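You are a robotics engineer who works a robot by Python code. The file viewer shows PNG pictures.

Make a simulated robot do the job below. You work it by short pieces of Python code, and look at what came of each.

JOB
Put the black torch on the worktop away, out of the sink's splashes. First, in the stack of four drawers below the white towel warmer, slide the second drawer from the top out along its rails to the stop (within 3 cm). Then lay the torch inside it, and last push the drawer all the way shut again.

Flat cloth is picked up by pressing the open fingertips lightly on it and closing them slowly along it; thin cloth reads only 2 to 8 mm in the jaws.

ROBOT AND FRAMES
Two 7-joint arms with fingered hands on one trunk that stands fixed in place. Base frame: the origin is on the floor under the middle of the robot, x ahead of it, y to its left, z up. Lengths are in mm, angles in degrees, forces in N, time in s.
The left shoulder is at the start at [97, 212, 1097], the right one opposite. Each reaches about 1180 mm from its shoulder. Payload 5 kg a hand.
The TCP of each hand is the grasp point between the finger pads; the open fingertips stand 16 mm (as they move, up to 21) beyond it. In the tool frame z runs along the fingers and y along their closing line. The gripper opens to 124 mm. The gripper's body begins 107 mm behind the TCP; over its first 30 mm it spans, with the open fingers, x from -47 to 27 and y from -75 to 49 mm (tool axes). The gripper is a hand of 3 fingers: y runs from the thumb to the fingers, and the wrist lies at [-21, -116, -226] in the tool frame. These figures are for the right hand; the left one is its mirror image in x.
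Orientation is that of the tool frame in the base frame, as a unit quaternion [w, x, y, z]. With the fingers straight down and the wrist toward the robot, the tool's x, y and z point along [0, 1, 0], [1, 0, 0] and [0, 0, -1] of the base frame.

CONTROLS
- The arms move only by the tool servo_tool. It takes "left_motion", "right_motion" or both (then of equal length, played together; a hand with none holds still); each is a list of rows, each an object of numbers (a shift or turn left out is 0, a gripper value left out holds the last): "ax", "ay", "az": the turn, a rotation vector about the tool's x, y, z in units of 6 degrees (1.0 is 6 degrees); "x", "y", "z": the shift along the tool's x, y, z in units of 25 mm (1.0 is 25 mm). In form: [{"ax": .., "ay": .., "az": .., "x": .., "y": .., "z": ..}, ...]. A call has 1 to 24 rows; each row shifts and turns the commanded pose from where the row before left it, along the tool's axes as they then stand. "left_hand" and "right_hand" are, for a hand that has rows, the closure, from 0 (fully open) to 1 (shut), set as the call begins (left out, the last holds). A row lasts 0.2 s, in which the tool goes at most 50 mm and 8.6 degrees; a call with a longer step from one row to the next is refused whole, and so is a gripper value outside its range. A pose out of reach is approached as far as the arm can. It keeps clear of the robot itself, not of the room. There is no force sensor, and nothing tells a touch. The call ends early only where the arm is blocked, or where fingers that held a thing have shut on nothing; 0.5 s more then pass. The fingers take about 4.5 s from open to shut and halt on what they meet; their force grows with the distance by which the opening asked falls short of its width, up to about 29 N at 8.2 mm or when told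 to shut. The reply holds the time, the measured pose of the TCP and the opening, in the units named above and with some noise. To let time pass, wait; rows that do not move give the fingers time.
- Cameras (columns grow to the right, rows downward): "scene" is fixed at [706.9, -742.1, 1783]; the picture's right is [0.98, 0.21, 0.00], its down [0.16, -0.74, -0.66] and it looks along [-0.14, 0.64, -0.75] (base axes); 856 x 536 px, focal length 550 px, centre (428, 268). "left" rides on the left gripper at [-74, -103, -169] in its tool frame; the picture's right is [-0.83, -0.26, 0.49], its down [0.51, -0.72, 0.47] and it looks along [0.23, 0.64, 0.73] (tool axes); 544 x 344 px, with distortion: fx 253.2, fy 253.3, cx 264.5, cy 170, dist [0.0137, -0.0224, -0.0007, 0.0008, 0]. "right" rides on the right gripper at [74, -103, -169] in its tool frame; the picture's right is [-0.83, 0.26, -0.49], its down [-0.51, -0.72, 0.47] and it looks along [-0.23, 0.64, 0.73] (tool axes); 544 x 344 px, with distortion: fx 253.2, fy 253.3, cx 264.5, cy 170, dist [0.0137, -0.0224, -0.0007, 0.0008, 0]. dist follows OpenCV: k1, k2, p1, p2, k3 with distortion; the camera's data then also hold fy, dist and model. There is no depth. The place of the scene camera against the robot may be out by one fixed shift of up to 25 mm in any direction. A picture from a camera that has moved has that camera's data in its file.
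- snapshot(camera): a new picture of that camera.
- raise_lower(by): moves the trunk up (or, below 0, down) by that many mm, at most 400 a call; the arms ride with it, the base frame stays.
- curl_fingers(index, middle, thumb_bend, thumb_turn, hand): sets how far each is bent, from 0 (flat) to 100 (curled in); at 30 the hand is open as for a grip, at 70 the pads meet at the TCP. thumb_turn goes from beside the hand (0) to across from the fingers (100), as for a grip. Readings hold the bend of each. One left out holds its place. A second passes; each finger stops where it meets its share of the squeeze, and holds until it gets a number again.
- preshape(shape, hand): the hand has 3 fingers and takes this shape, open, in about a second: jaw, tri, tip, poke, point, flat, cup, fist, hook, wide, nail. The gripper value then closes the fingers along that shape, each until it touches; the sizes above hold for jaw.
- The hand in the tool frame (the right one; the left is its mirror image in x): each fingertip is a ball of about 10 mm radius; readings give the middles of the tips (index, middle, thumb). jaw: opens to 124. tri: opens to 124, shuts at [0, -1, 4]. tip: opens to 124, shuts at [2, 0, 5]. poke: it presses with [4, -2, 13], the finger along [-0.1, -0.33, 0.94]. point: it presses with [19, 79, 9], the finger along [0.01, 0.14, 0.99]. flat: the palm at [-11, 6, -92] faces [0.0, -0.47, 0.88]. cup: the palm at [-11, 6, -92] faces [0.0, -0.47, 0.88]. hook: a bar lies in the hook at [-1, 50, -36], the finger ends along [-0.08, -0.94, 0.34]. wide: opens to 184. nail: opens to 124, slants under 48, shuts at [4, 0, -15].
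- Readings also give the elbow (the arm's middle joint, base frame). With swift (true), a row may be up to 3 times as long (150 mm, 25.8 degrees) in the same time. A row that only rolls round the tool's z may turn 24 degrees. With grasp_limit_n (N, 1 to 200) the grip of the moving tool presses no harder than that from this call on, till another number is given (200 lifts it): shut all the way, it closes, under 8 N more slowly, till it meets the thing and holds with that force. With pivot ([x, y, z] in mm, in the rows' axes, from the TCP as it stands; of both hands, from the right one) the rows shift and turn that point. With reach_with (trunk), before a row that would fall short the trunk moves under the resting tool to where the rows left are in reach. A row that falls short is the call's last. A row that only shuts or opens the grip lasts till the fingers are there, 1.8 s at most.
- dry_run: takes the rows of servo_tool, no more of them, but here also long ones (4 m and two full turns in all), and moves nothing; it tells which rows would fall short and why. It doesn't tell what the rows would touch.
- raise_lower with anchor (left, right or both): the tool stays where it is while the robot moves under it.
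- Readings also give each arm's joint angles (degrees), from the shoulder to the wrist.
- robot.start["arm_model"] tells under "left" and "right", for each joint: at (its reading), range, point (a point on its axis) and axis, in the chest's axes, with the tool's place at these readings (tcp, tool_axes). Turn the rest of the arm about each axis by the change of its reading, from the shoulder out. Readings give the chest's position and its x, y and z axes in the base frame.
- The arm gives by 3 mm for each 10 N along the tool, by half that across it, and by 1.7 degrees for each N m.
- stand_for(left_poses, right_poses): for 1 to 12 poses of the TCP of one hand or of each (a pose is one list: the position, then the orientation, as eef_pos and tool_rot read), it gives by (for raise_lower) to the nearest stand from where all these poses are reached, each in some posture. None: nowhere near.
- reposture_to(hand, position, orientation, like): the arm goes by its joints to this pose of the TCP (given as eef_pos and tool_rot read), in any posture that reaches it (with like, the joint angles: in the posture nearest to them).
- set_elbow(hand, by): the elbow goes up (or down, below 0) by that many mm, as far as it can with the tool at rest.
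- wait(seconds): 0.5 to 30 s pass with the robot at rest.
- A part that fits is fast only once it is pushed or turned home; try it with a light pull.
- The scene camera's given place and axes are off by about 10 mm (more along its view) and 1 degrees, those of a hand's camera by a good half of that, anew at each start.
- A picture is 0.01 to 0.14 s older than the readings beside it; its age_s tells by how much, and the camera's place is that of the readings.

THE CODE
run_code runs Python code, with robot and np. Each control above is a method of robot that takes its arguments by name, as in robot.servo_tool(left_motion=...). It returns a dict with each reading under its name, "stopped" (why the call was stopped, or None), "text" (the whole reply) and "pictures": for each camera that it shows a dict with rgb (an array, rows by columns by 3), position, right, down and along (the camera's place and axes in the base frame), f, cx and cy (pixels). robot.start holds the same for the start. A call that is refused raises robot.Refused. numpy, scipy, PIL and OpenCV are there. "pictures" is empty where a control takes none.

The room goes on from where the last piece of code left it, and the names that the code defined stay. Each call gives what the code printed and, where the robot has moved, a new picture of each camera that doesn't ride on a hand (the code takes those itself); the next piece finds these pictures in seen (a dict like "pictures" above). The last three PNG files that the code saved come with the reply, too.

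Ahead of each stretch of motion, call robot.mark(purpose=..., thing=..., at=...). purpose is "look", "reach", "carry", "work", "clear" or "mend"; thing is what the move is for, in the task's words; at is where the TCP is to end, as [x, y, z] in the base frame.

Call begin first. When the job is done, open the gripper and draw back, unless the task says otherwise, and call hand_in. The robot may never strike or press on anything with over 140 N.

Request:
begin()

```text
The code runs in /workdir/runs/start0.
time_s: 0.0
left_eef_pos: [664.7, 219.6, 1116.0]
left_tool_rot: [0.0, 0.707, 0.707, 0.0]
left_finger_gap: 123.8
left_shape: jaw
left_bend: [30.0, 30.0, 30.0, 97.0]
left_fingertips: [[-9.8, 70.6, 4.1], [16.6, 70.1, 4.7], [-0.1, -73.0, 2.1]]
left_joint angles: [111.0, 46.6, -35.8, 121.4, 65.8, -115.2, 52.9]
left_elbow: [437.6, 544.2, 1036.6]
right_eef_pos: [631.1, -331.0, 1203.8]
right_tool_rot: [0.0, 0.707, 0.707, 0.0]
right_finger_gap: 123.5
right_shape: jaw
right_bend: [30.0, 30.0, 30.0, 97.0]
right_fingertips: [[8.8, 71.1, 3.9], [-16.4, 72.1, 5.0], [0.4, -71.8, 2.2]]
right_joint angles: [118.9, 57.6, -32.7, 115.7, -103.3, 115.0, -136.2]
right_elbow: [370.1, -605.6, 1092.2]
trunk travel left (down, up): [-286.0, 277.0]
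chest position: [80.6, 0.8, 1108.8]
chest axes: [[0.8129, -0.0002, -0.5824], [0.0002, 1.0, 0.0], [0.5824, -0.0001, 0.8129]]
at 0 s; pictures: scene
```

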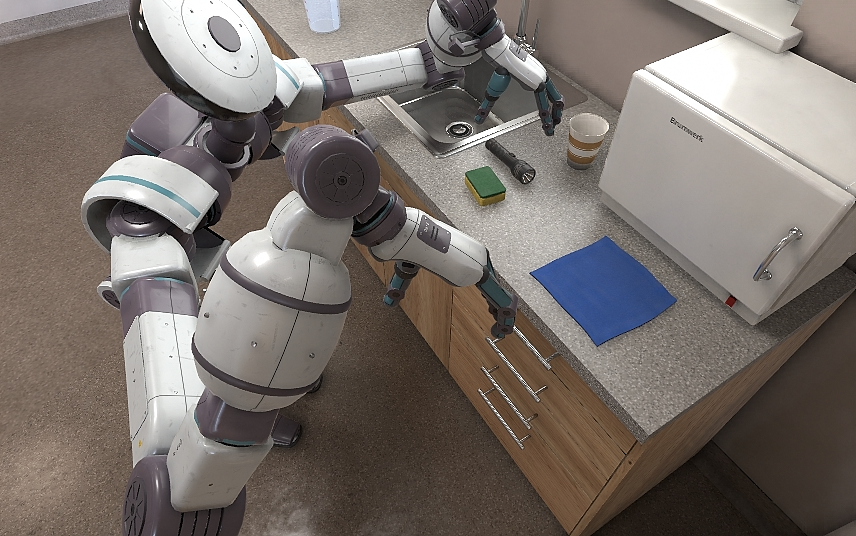

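```python
import numpy as np, cv2, json
from PIL import Image
print({k:v for k,v in robot.start.items() if k not in('pictures','text')})
S0=robot.start['pictures']['scene']
print({k:v for k,v in S0.items() if k!='rgb'})
pics={}
for c in ['left','right']:
    r=robot.snapshot(camera=c)
    p=r['pictures'][c]; pics[c+'0']=p
    print({k:v for k,v in p.items() if k!='rgb'})
    Image.fromarray(p['rgb']).resize((1088,688),Image.LANCZOS).save(c+'0.png')
Image.fromarray(S0['rgb']).resize((1712,1072),Image.LANCZOS).save('s0.png')
```

```text
{'stopped': None, 'time_s': 0.0, 'left_eef_pos': [664.7, 219.6, 1116.0], 'left_tool_rot': [0.0, 0.707, 0.707, 0.0], 'left_finger_gap': 123.8, 'left_shape': 'jaw', 'left_bend': [30.0, 30.0, 30.0, 97.0], 'left_fingertips': [[-9.8, 70.6, 4.1], [16.6, 70.1, 4.7], [-0.1, -73.0, 2.1]], 'left_joint angles': [111.0, 46.6, -35.8, 121.4, 65.8, -115.2, 52.9], 'left_elbow': [437.6, 544.2, 1036.6], 'right_eef_pos': [631.1, -331.0, 1203.8], 'right_tool_rot': [0.0, 0.707, 0.707, 0.0], 'right_finger_gap': 123.5, 'right_shape': 'jaw', 'right_bend': [30.0, 30.0, 30.0, 97.0], 'right_fingertips': [[8.8, 71.1, 3.9], [-16.4, 72.1, 5.0], [0.4, -71.8, 2.2]], 'right_joint angles': [118.9, 57.6, -32.7, 115.7, -103.3, 115.0, -136.2], 'right_elbow': [370.1, -605.6, 1092.2], 'trunk travel left (down, up)': [-286.0, 277.0], 'chest position': [80.6, 0.8, 1108.8], 'chest axes': [[0.8129, -0.0002, -0.5824], [0.0002, 1.0, 0.0], [0.5824, -0.0001, 0.8129]], 'arm_model': {'left': {'at': [110.98, 46.64, -35.75, 121.37, 65.8, -115.17, 52.86], 'range': [[-66.0, 170.0], [-23.0, 147.0], [-147.0, 147.0], [2.0, 144.0], [-164.0, 164.0], [-115.0, 115.0], [-172.0, 172.0]], 'point': [[20.0, 127.9, 0.0], [20.0, 211.7, 0.0], [112.0, 316.1, 35.3], [330.5, 545.2, 150.3], [317.7, 458.1, 266.5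], [244.7, 241.6, 461.4], [297.2, 241.5, 445.0]], 'axis': [[0.0, -1.0, 0.0], [-0.3581, 0.0, 0.9337], [-0.641, -0.7271, -0.2459], [0.7602, -0.5572, -0.3342], [0.2432, 0.721, -0.6489], [-0.238, -0.6042, -0.7605], [-0.9545, 0.0005, 0.2983]], 'slides': [False, False, False, False, False, False, False], 'tcp': [470.2, 220.1, 345.6], 'tool_axes': [[0.0004, 1.0, -0.0006], [0.8126, 0.0, 0.5828], [0.5828, -0.0007, -0.8126]]}, 'right': {'at': [118.88, 57.6, -32.74, 115.65, -103.29, 115.03, -136.23], 'range': [[-66.0, 170.0], [-23.0, 147.0], [-147.0, 147.0], [2.0, 144.0], [-164.0, 164.0], [-115.0, 115.0], [-172.0, 172.0]], 'point': [[20.0, -128.0, 0.0], [20.0, -211.7, 0.0], [87.3, -332.9, 37.1], [244.2, -605.3, 158.2], [229.8, -539.5, 287.5], [167.1, -351.3, 512.9], [219.6, -351.3, 496.6]], 'axis': [[0.0, -1.0, 0.0], [0.483, 0.0, -0.8756], [0.4692, -0.8444, 0.2588], [-0.8831, -0.4507, 0.1305], [-0.2089, 0.6267, 0.7507], [-0.206, 0.7223, -0.6602], [0.9546, -0.0001, -0.2979]], 'slides': [False, False, False, False, False, False, False], 'tcp': [392.6, -330.0, 397.3], 'tool_axes': [[0.0001, 1.0, 0.0001], [0.8124, -0.0002, 0.5831], [0.5831, 0.0, -0.8124]]}}}
{'position': array([ 706.9, -742.1, 1783. ]), 'right': array([0.9781, 0.208 , 0.    ]), 'down': array([ 0.1565, -0.7358, -0.6589]), 'along': array([-0.137 ,  0.6445, -0.7522]), 'f': 549.5, 'cx': 428.0, 'cy': 268.0, 'age_s': 0.036}
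{'position': array([ 559.6,  146.4, 1284.3]), 'right': array([-0.261 , -0.8307, -0.4917]), 'down': array([-0.7221,  0.5061, -0.4716]), 'along': array([ 0.6407,  0.2319, -0.7319]), 'f': 253.2, 'cx': 264.5, 'cy': 170.0, 'fy': 253.3, 'dist': array([ 0.0137, -0.0224, -0.0007,  0.0008,  0.    ]), 'model': 'radial', 'age_s': 0.053}
{'position': array([ 528.1, -256.5, 1371.6]), 'right': array([ 0.2621, -0.8298,  0.4926]), 'down': array([-0.7207, -0.5077, -0.472 ]), 'along': array([ 0.6419, -0.2313, -0.7311]), 'f': 253.2, 'cx': 264.5, 'cy': 170.0, 'fy': 253.3, 'dist': array([ 0.0137, -0.0224, -0.0007,  0.0008,  0.    ]), 'model': 'radial', 'age_s': 0.04}
at 0 s; pictures: left0.png, right0.png, s0.png
```

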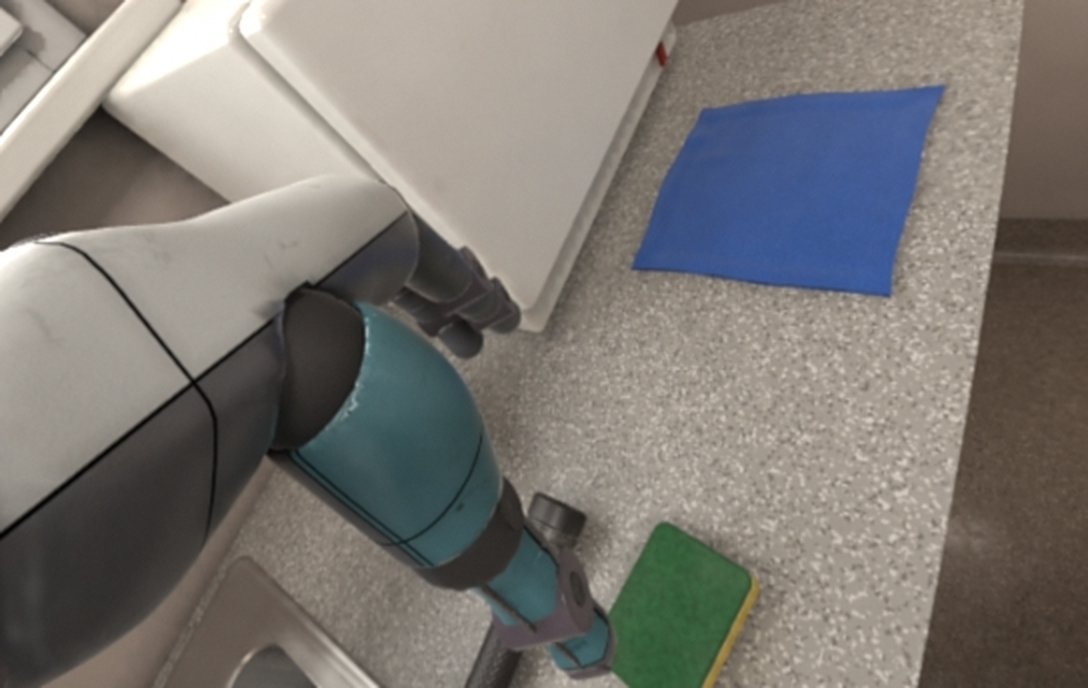

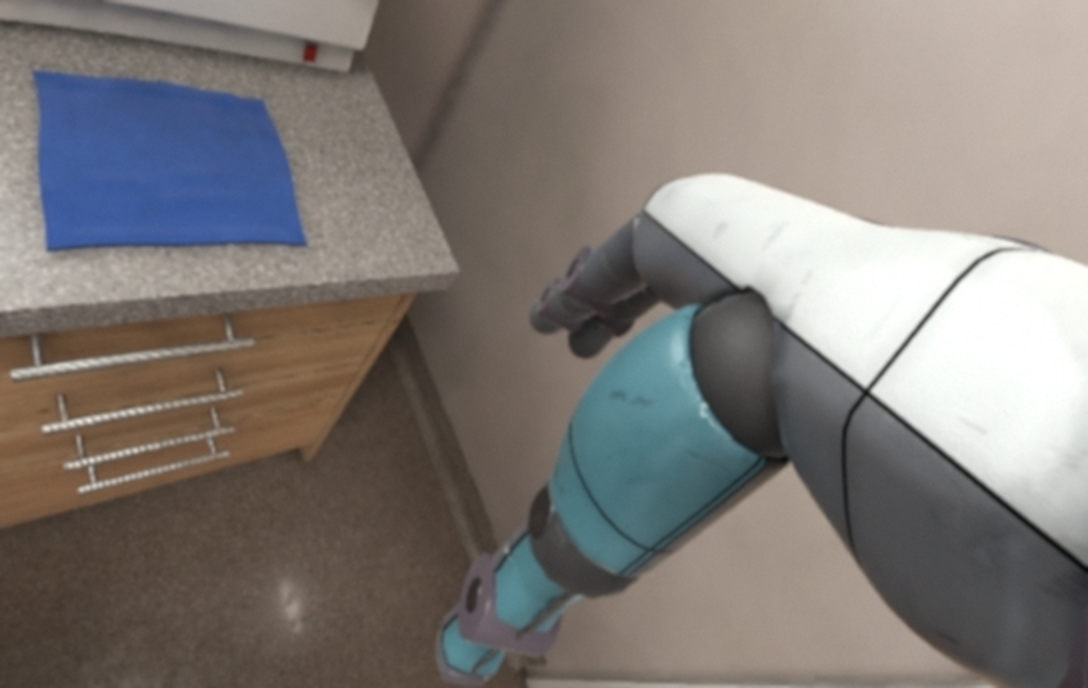

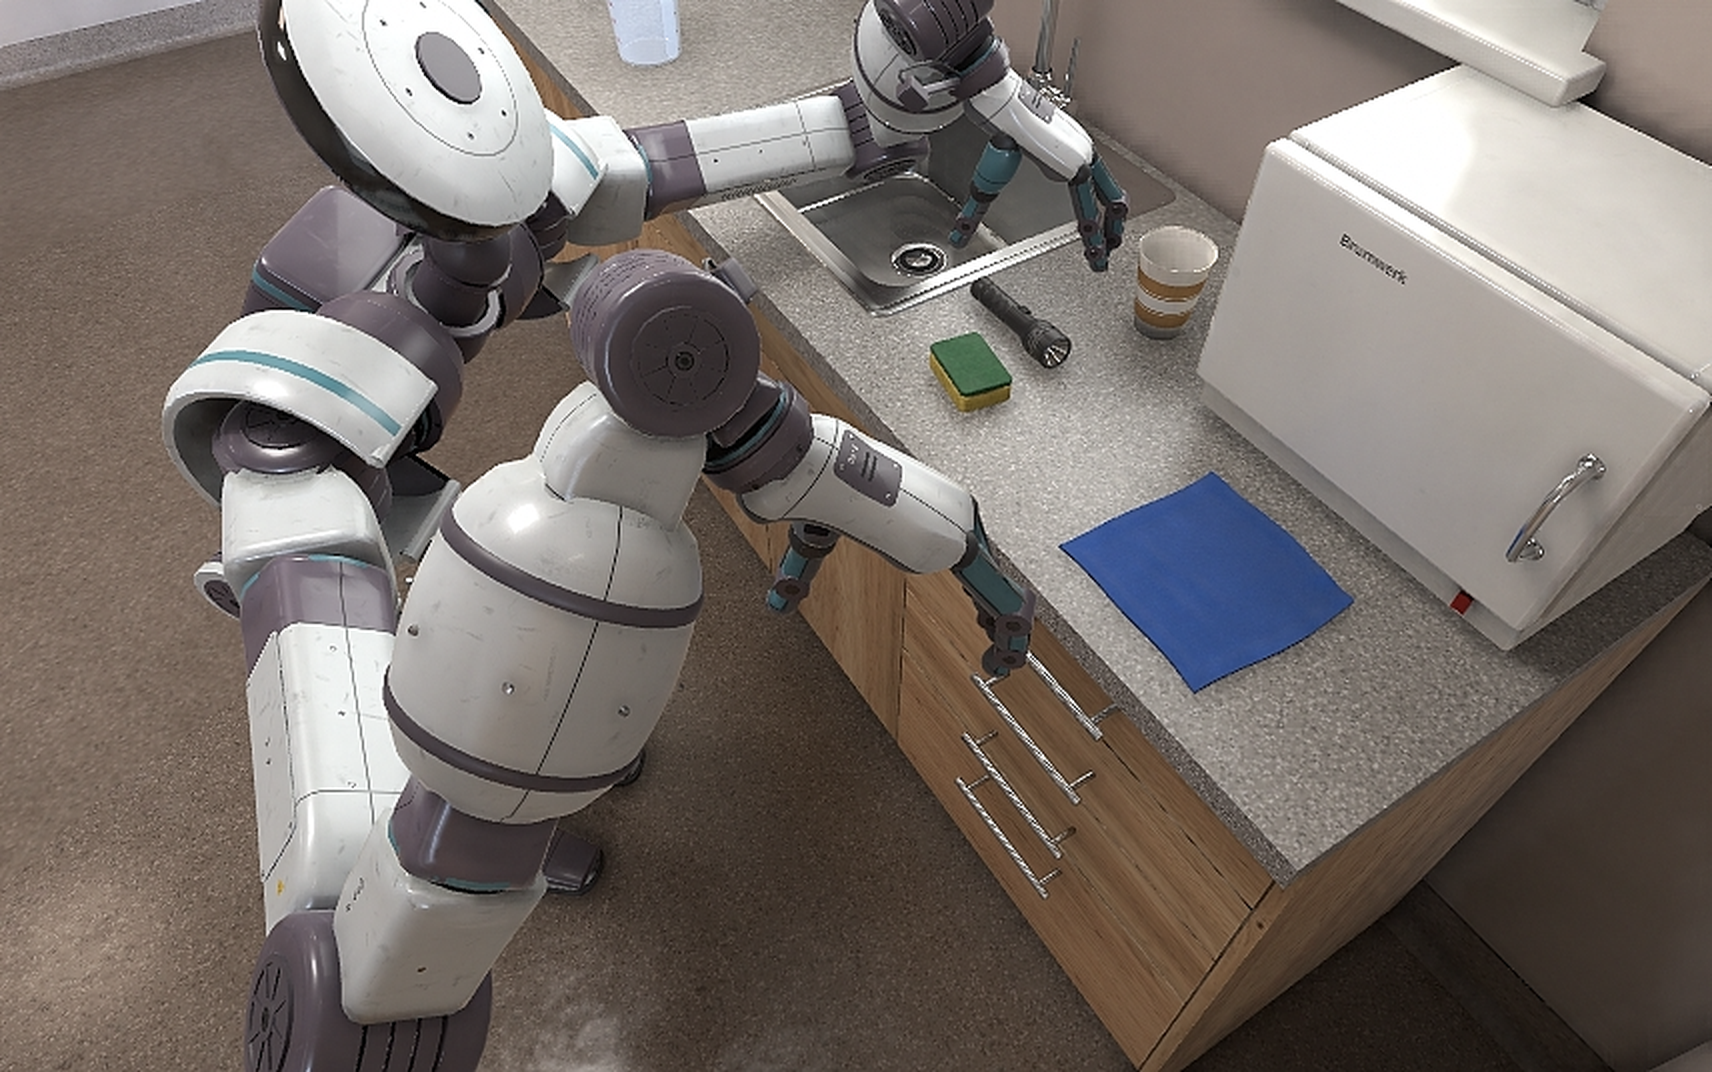

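```python
from PIL import ImageDraw
pics['s0']=S0
def ray(p,u,v):
    if 'dist' in p:
        K=np.array([[p['f'],0,p['cx']],[0,p['fy'],p['cy']],[0,0,1.]])
        x,y=cv2.undistortPoints(np.array([[[u,v]]],float),K,np.array(p['dist']))[0,0]
    else: x,y=(u-p['cx'])/p['f'],(v-p['cy'])/p['f']
    d=np.array(p['along'])+x*np.array(p['right'])+y*np.array(p['down'])
    return np.array(p['position'],float),d/np.linalg.norm(d)
def proj(p,X):
    d=np.array(X,float)-p['position']
    c=np.array([d@p['right'],d@p['down'],d@p['along']])
    if 'dist' in p:
        K=np.array([[p['f'],0,p['cx']],[0,p['fy'],p['cy']],[0,0,1.]])
        return cv2.projectPoints(c.reshape(1,3),np.zeros(3),np.zeros(3),K,np.array(p['dist']))[0][0,0]
    return np.array([p['cx']+p['f']*c[0]/c[2],p['cy']+p['f']*c[1]/c[2]])
def tri(*obs):
    A=np.zeros((3,3));b=np.zeros(3);R=[]
    for p,u,v in obs:
        o,d=ray(p,u,v);M=np.eye(3)-np.outer(d,d);A+=M;b+=M@o;R.append((o,M))
    X=np.linalg.solve(A,b)
    return X.round(1),[round(float(np.linalg.norm(M@(X-o))),1) for o,M in R]
def onz(p,u,v,z):
    o,d=ray(p,u,v);return (o+d*(z-o[2])/d[2]).round(1)
def crop(p,x0,y0,x1,y1,s,name,step=10,marks=()):
    im=Image.fromarray(p['rgb']).crop((x0,y0,x1,y1)).resize(((x1-x0)*s,(y1-y0)*s),Image.BICUBIC)
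    d=ImageDraw.Draw(im)
    for x in range((x0//step+1)*step,x1,step):
        X=(x-x0+.5)*s;d.line([(X,0),(X,6)],fill=(255,255,0));d.text((X-8,7),str(x),fill=(255,255,0))
    for y in range((y0//step+1)*step,y1,step):
        Y=(y-y0+.5)*s;d.line([(0,Y),(6,Y)],fill=(255,255,0));d.text((8,Y-5),str(y),fill=(255,255,0))
    for m in marks:
        X,Y=(m[0]-x0+.5)*s,(m[1]-y0+.5)*s;d.ellipse([X-3,Y-3,X+3,Y+3],outline=(255,0,0))
    im.save(name)
crop(S0,460,310,600,460,7,'a.png')
crop(pics['right0'],0,140,150,260,8,'b.png')
crop(S0,450,110,620,220,7,'c.png')
```

```text
at 0 s; pictures: a.png, b.png, c.png
```

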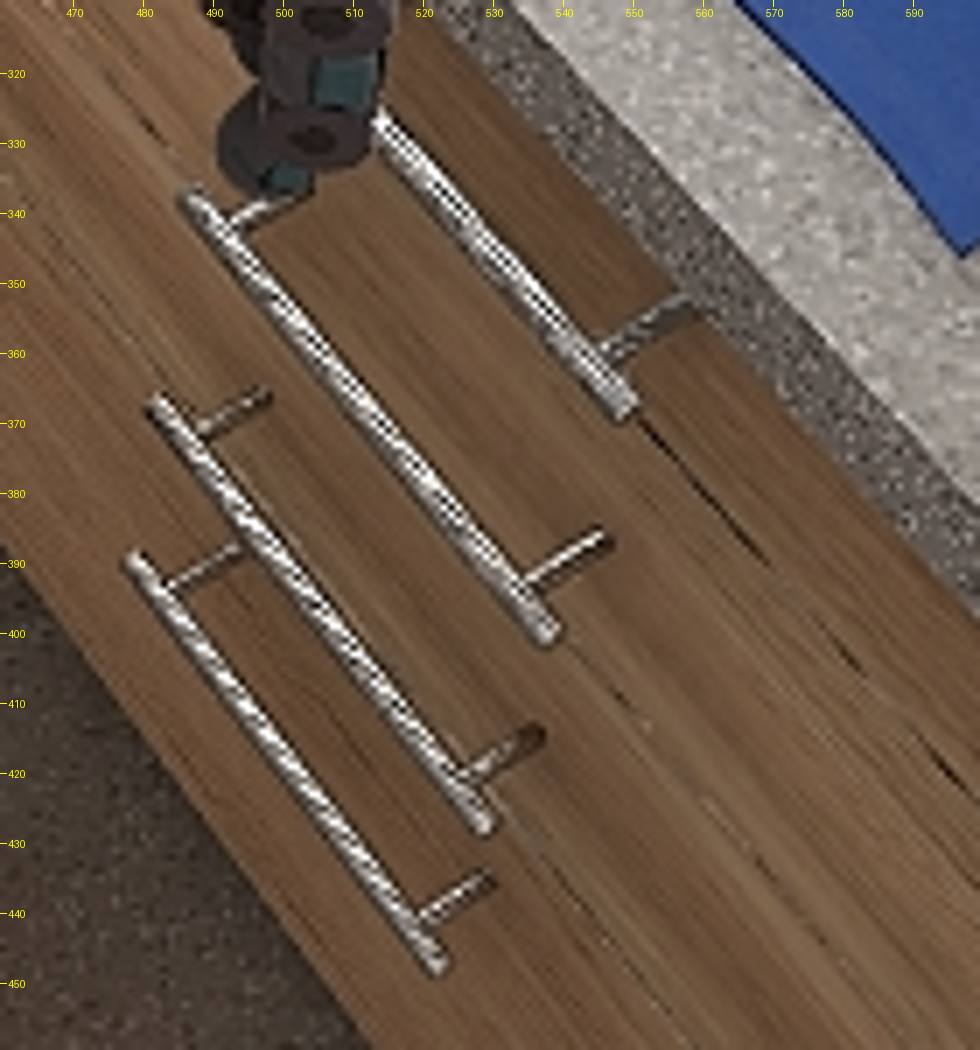

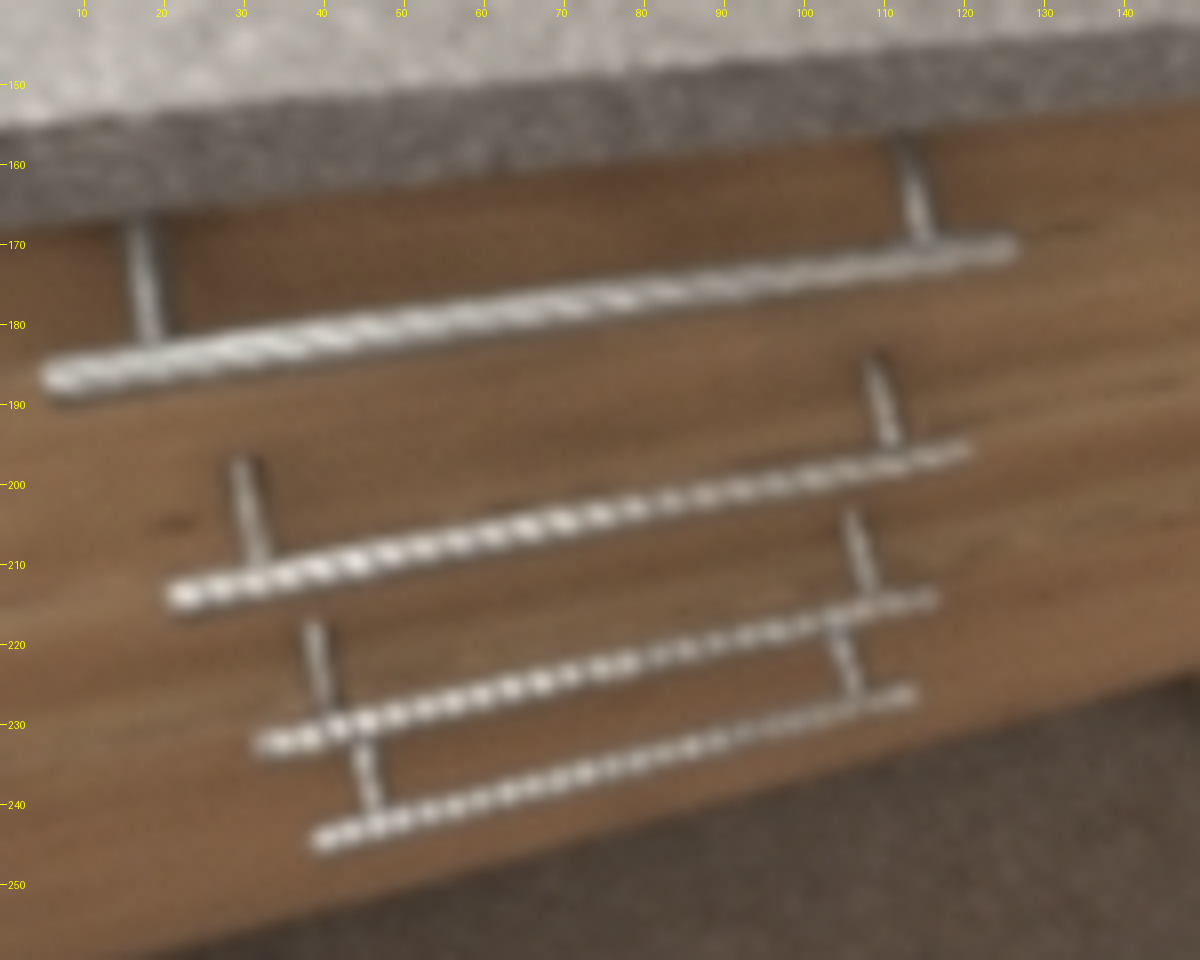

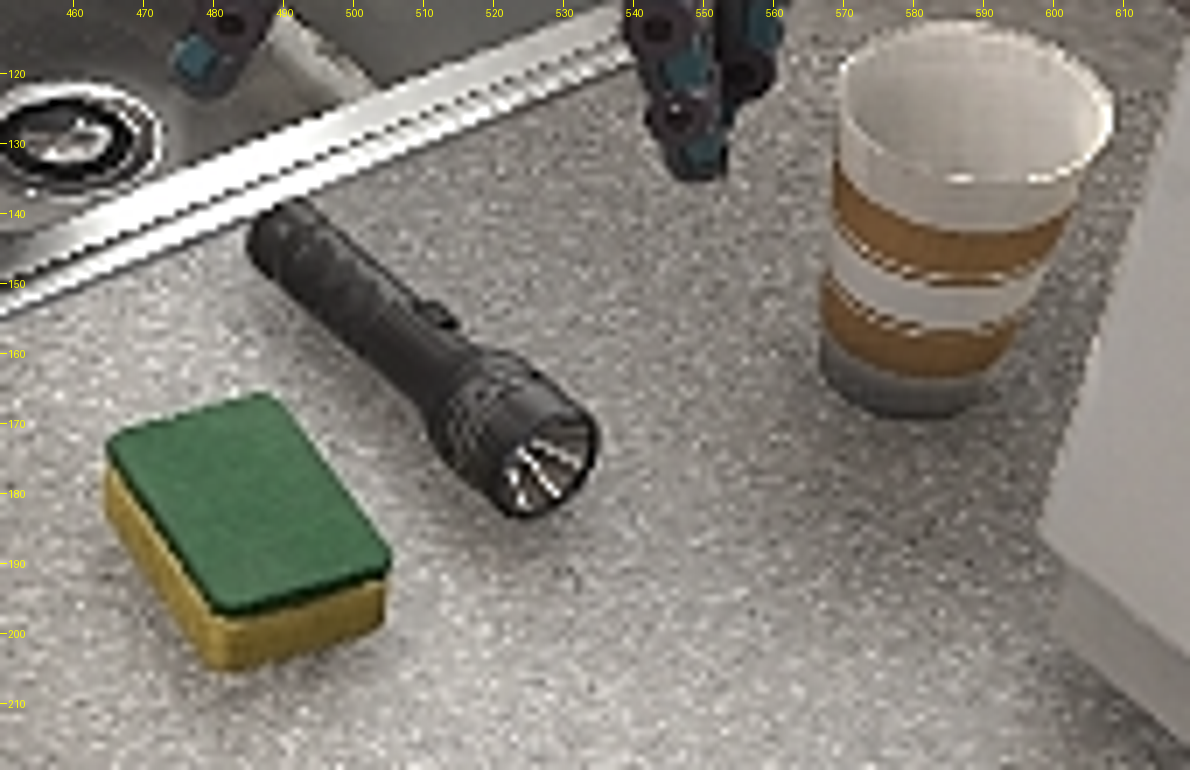

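```python
L0,R0=pics['left0'],pics['right0']
pts={
'h1R':((548.8,368),(126.5,170.5)),
'h1pR':((545,361.5),(115,171.8)),
'h2L':((486.3,337.3),(20.8,214)),
'h2R':((538.3,400.7),(120.8,195.7)),
'h2pL':((491.5,343),(32,212)),
'h2pR':((533.5,394),(111,197.5)),
'h2bR':((546,386.3),(108.5,184)),
'h3L':((481.3,366.8),(31.5,232.7)),
'h3R':((529,427.5),(116.5,214.2)),
'h3bL':((497.5,366),(38.7,217)),
'h3bR':((536.5,414.3),(105.8,203.3)),
'h4L':((478.3,389),(38.8,244.6)),
'h4R':((522.5,447.5),(114,226.2)),
'corner':((649.5,434.5),(229,135.5)),
}
for k,(a,b) in pts.items(): print(k,tri((S0,*a),(R0,*b)))
cl={'A':((529.5,273),(24,124),(445,147)),'B':((597,346),(152,122),(472,42.5)),'C':((676.5,300),(131,50),(351,54.5)),'D':((606,235.5),(16.5,35),(316.5,134))}
for k,(a,b,c) in cl.items(): print(k,tri((S0,*a),(R0,*b),(L0,*c)),tri((R0,*b),(L0,*c)),tri((S0,*a),(R0,*b)),tri((S0,*a),(L0,*c)))
for h in ['left','right']:
    for t in robot.start[h+'_fingertips']:
        X=np.array(robot.start[h+'_eef_pos'])+np.array([t[1],t[0],-t[2]])
        print(h,X,proj(S0,X),proj(pics[h+'0'],X))
crop(L0,220,220,400,344,6,'a.png')
crop(L0,300,20,520,160,5,'b.png')
crop(R0,0,0,240,160,5,'c.png')
```

```text
h1R (array([ 819.8, -124.9,  802.2]), [9.6, 9.6])
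h1pR (array([ 811.5, -104.2,  789.6]), [11.1, 11.1])
h2L (array([680. ,  17.3, 664.3]), [11.6, 11.6])
h2R (array([ 818.6, -124.3,  661.9]), [10.0, 10.0])
h2pL (array([694.2,   4.4, 662.5]), [12.0, 12.0])
h2pR (array([ 806.7, -105.8,  653.5]), [11.1, 11.1])
h2bR (array([834.5, -79.8, 653.9]), [9.6, 9.6])
h3L (array([677.8,  14.9, 532.5]), [11.2, 11.2])
h3R (array([ 816.2, -123.8,  525.2]), [10.3, 10.3])
h3bL (array([719.8,  32.1, 522.4]), [10.6, 10.6])
h3bR (array([834. , -78.1, 512.9]), [8.7, 8.7])
h4L (array([677.5,  13.6, 418.1]), [11.5, 11.5])
h4R (array([ 815.4, -123.6,  408.5]), [10.1, 10.1])
corner (array([ 983.1, -281.5,  903.5]), [7.1, 7.1])
A (array([745. ,  10.2, 926.7]), [15.1, 8.6, 6.8]) (array([738.3,   6.7, 924.7]), [1.2, 1.2]) (array([753.7,  27.7, 906. ]), [10.5, 10.5]) (array([747.7,  11. , 931.4]), [10.7, 10.7])
B (array([ 883.9, -134.5,  921.9]), [12.9, 8.0, 6.8]) (array([ 873.2, -135.3,  925.6]), [1.6, 1.6]) (array([ 894.7, -123.7,  905.1]), [8.2, 8.2]) (array([ 886.9, -136. ,  925.4]), [9.4, 9.4])
C (array([1034.7,    4.3,  921.8]), [14.7, 8.7, 9.9]) (array([1.0155e+03, 9.0000e-01, 9.2910e+02]), [0.3, 0.3]) (array([1053.7,   24.9,  900.9]), [7.3, 7.3]) (array([1037.8,    1.3,  925.1]), [11.6, 11.6])
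D (array([895.4, 149.9, 924.5]), [18.7, 9.1, 12.2]) (array([878.5, 141.7, 931. ]), [0.5, 0.5]) (array([916.8, 188.8, 892.1]), [8.8, 8.8]) (array([899.1, 147.8, 927.8]), [15.0, 15.0])
left [ 735.3  209.8 1111.9] [539.32561306 142.86680179] [250.75899367 156.52383594]
left [ 734.8  236.2 1111.3] [540.02938335 135.52925364] [230.12463534 170.50653483]
left [ 591.7  219.5 1113.9] [470.14055656 130.62672016] [287.51832885 317.18451396]
right [ 702.2 -322.2 1199.9] [492.04881852 325.67389578] [280.11925851 158.88483807]
right [ 703.2 -347.4 1198.8] [490.10913774 342.33763377] [299.8082007  171.47650727]
right [ 559.3 -330.6 1201.6] [383.31424054 311.49045054] [242.47340162 319.72767974]
at 0 s; pictures: a.png, b.png, c.png
```

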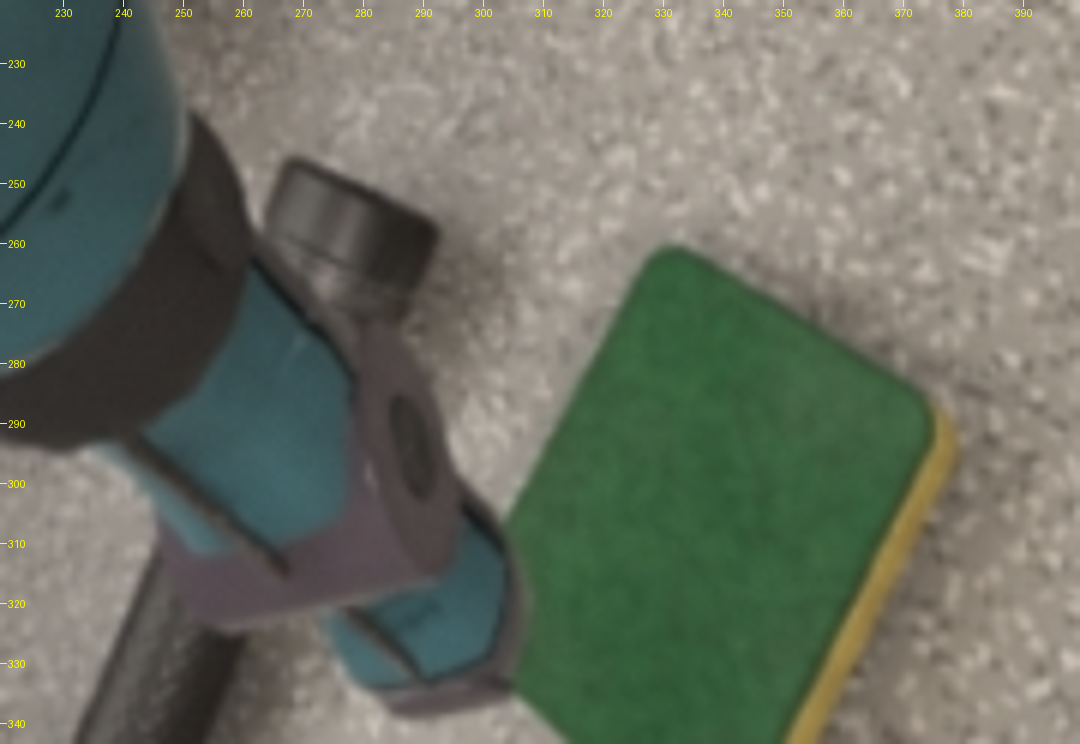

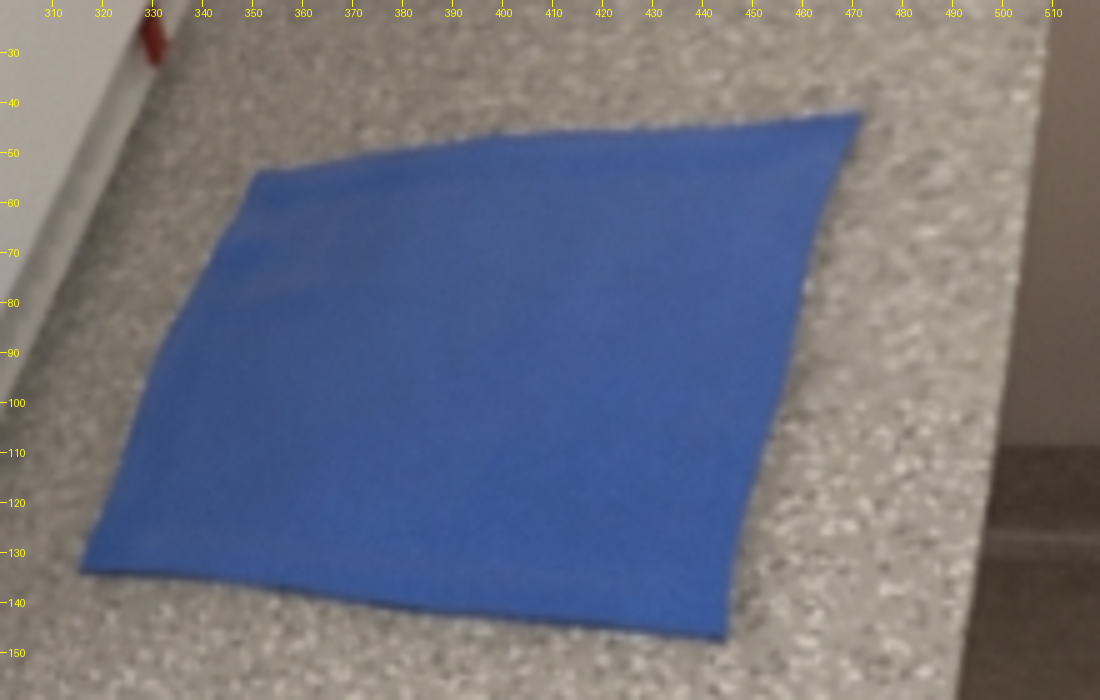

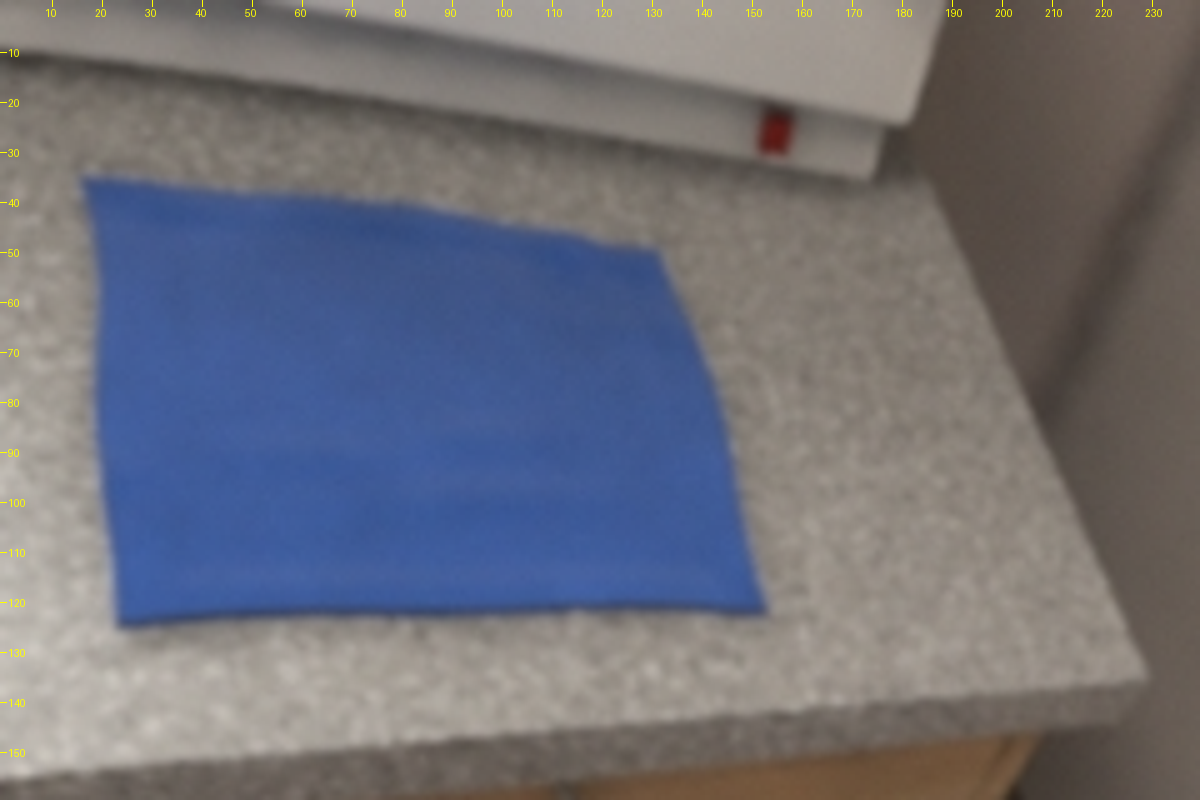

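```python
from scipy.spatial.transform import Rotation as Rot, Slerp
def q2R(q): return Rot.from_quat([q[1],q[2],q[3],q[0]]).as_matrix()
def R2q(R):
    q=Rot.from_matrix(R).as_quat(); return [float(q[3]),float(q[0]),float(q[1]),float(q[2])]
def tips(st,h):
    return [np.array(st[h+'_eef_pos'])+q2R(st[h+'_tool_rot'])@np.array(t) for t in st[h+'_fingertips']]
st=robot.start
crop(S0,450,60,590,160,8,'a.png',marks=[proj(S0,X) for X in tips(st,'left')])
crop(S0,370,250,530,360,7,'b.png',marks=[proj(S0,X) for X in tips(st,'right')])
crop(L0,190,110,290,200,6,'c1.png',marks=[proj(L0,X) for X in tips(st,'left')])
crop(R0,240,110,340,200,6,'c2.png',marks=[proj(R0,X) for X in tips(st,'right')])
Image.fromarray(np.hstack([np.array(Image.open('c1.png')),np.array(Image.open('c2.png'))])).save('c.png')
import os; os.remove('c1.png'); os.remove('c2.png')
```

```text
at 0 s; pictures: a.png, b.png, c.png
```

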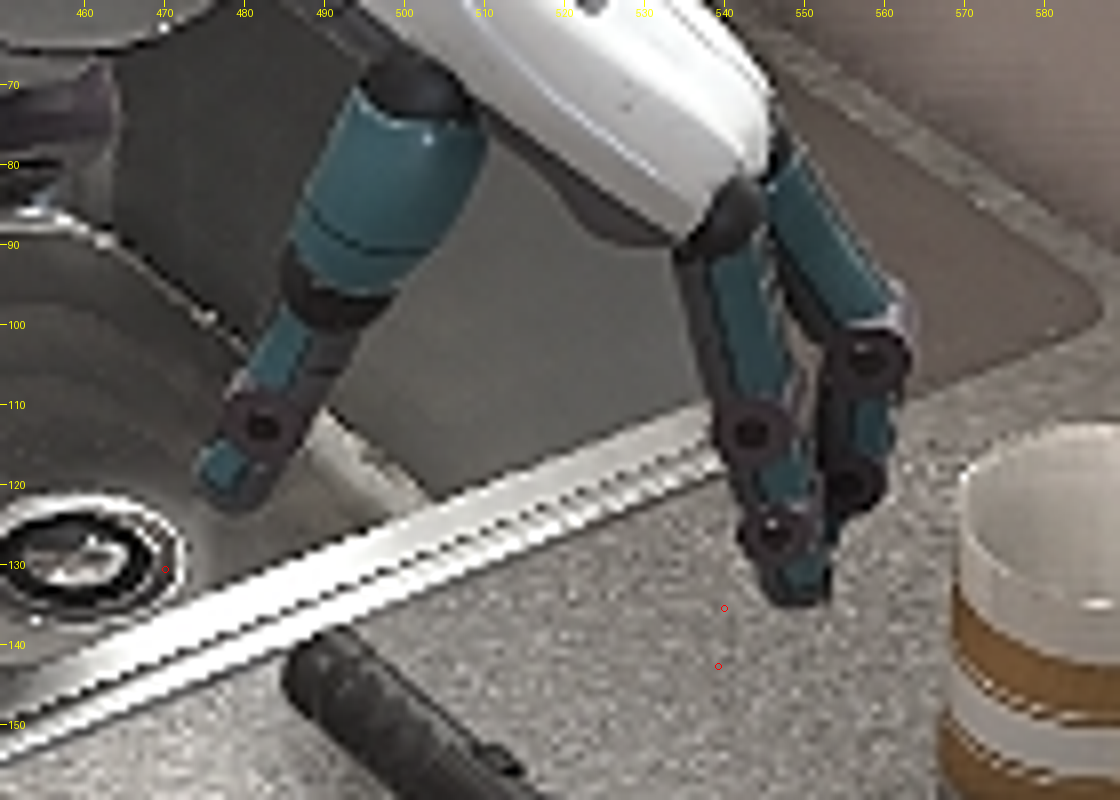

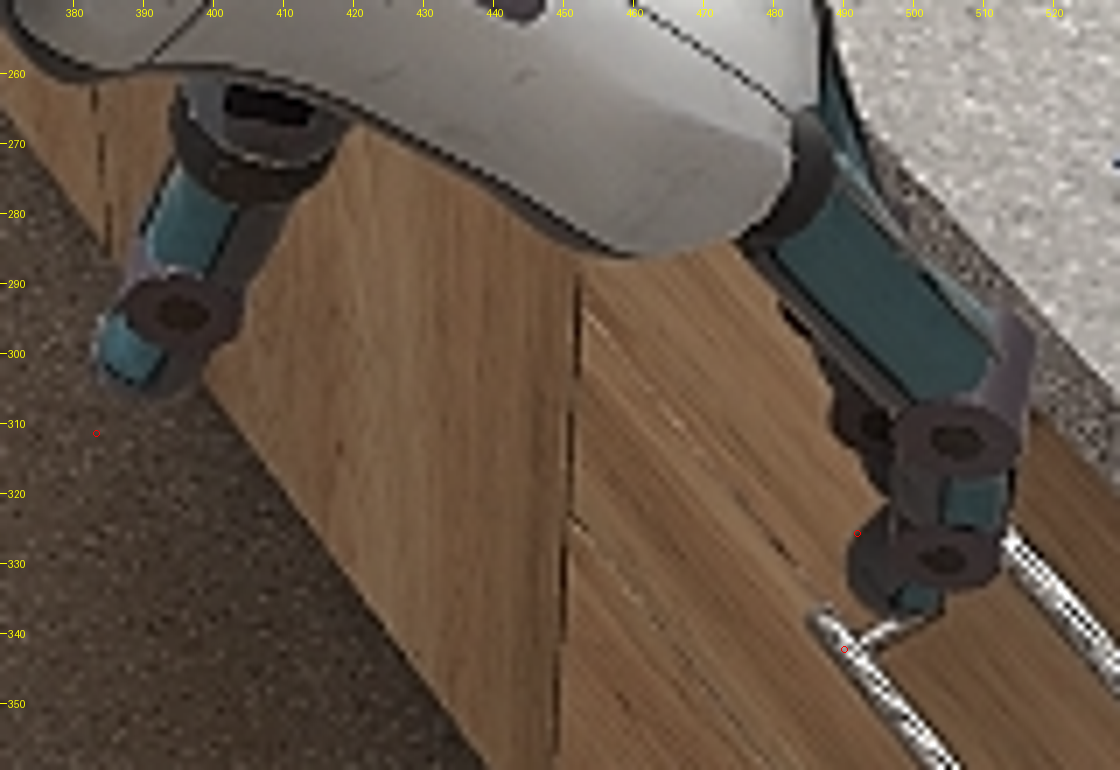

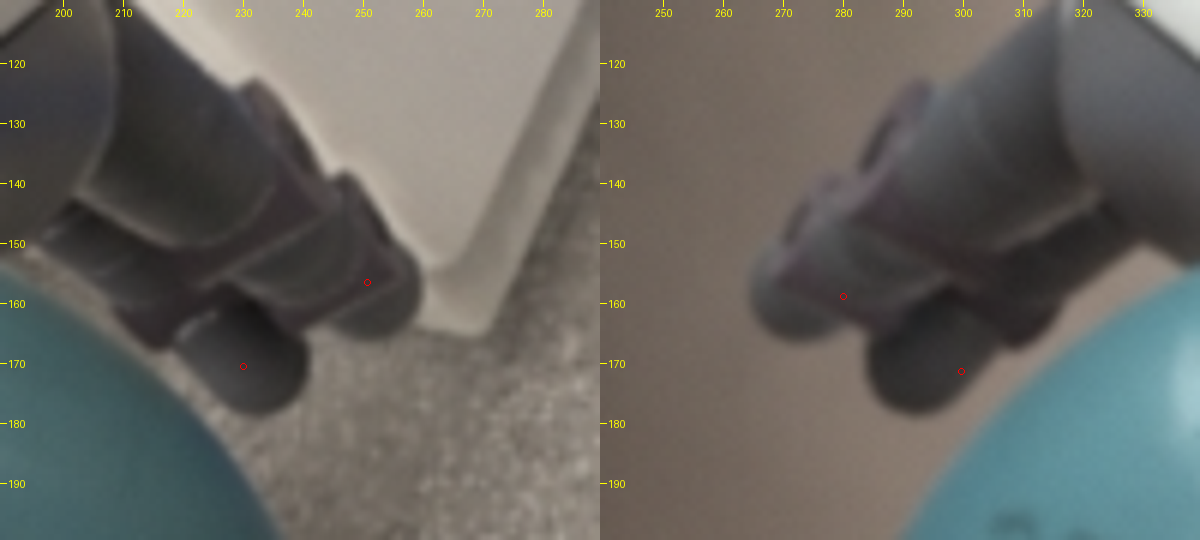

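```python
crop(L0,240,270,330,344,6,'c1.png',marks=[proj(L0,X) for X in tips(st,'left')])
crop(R0,200,270,290,344,6,'c2.png',marks=[proj(R0,X) for X in tips(st,'right')])
Image.fromarray(np.hstack([np.array(Image.open('c1.png')),np.array(Image.open('c2.png'))])).save('c.png')
os.remove('c1.png'); os.remove('c2.png')
crop(S0,520,220,780,360,5,'a.png')
crop(S0,430,270,690,536,4,'b.png')
```

```text
at 0 s; pictures: c.png, a.png, b.png
```

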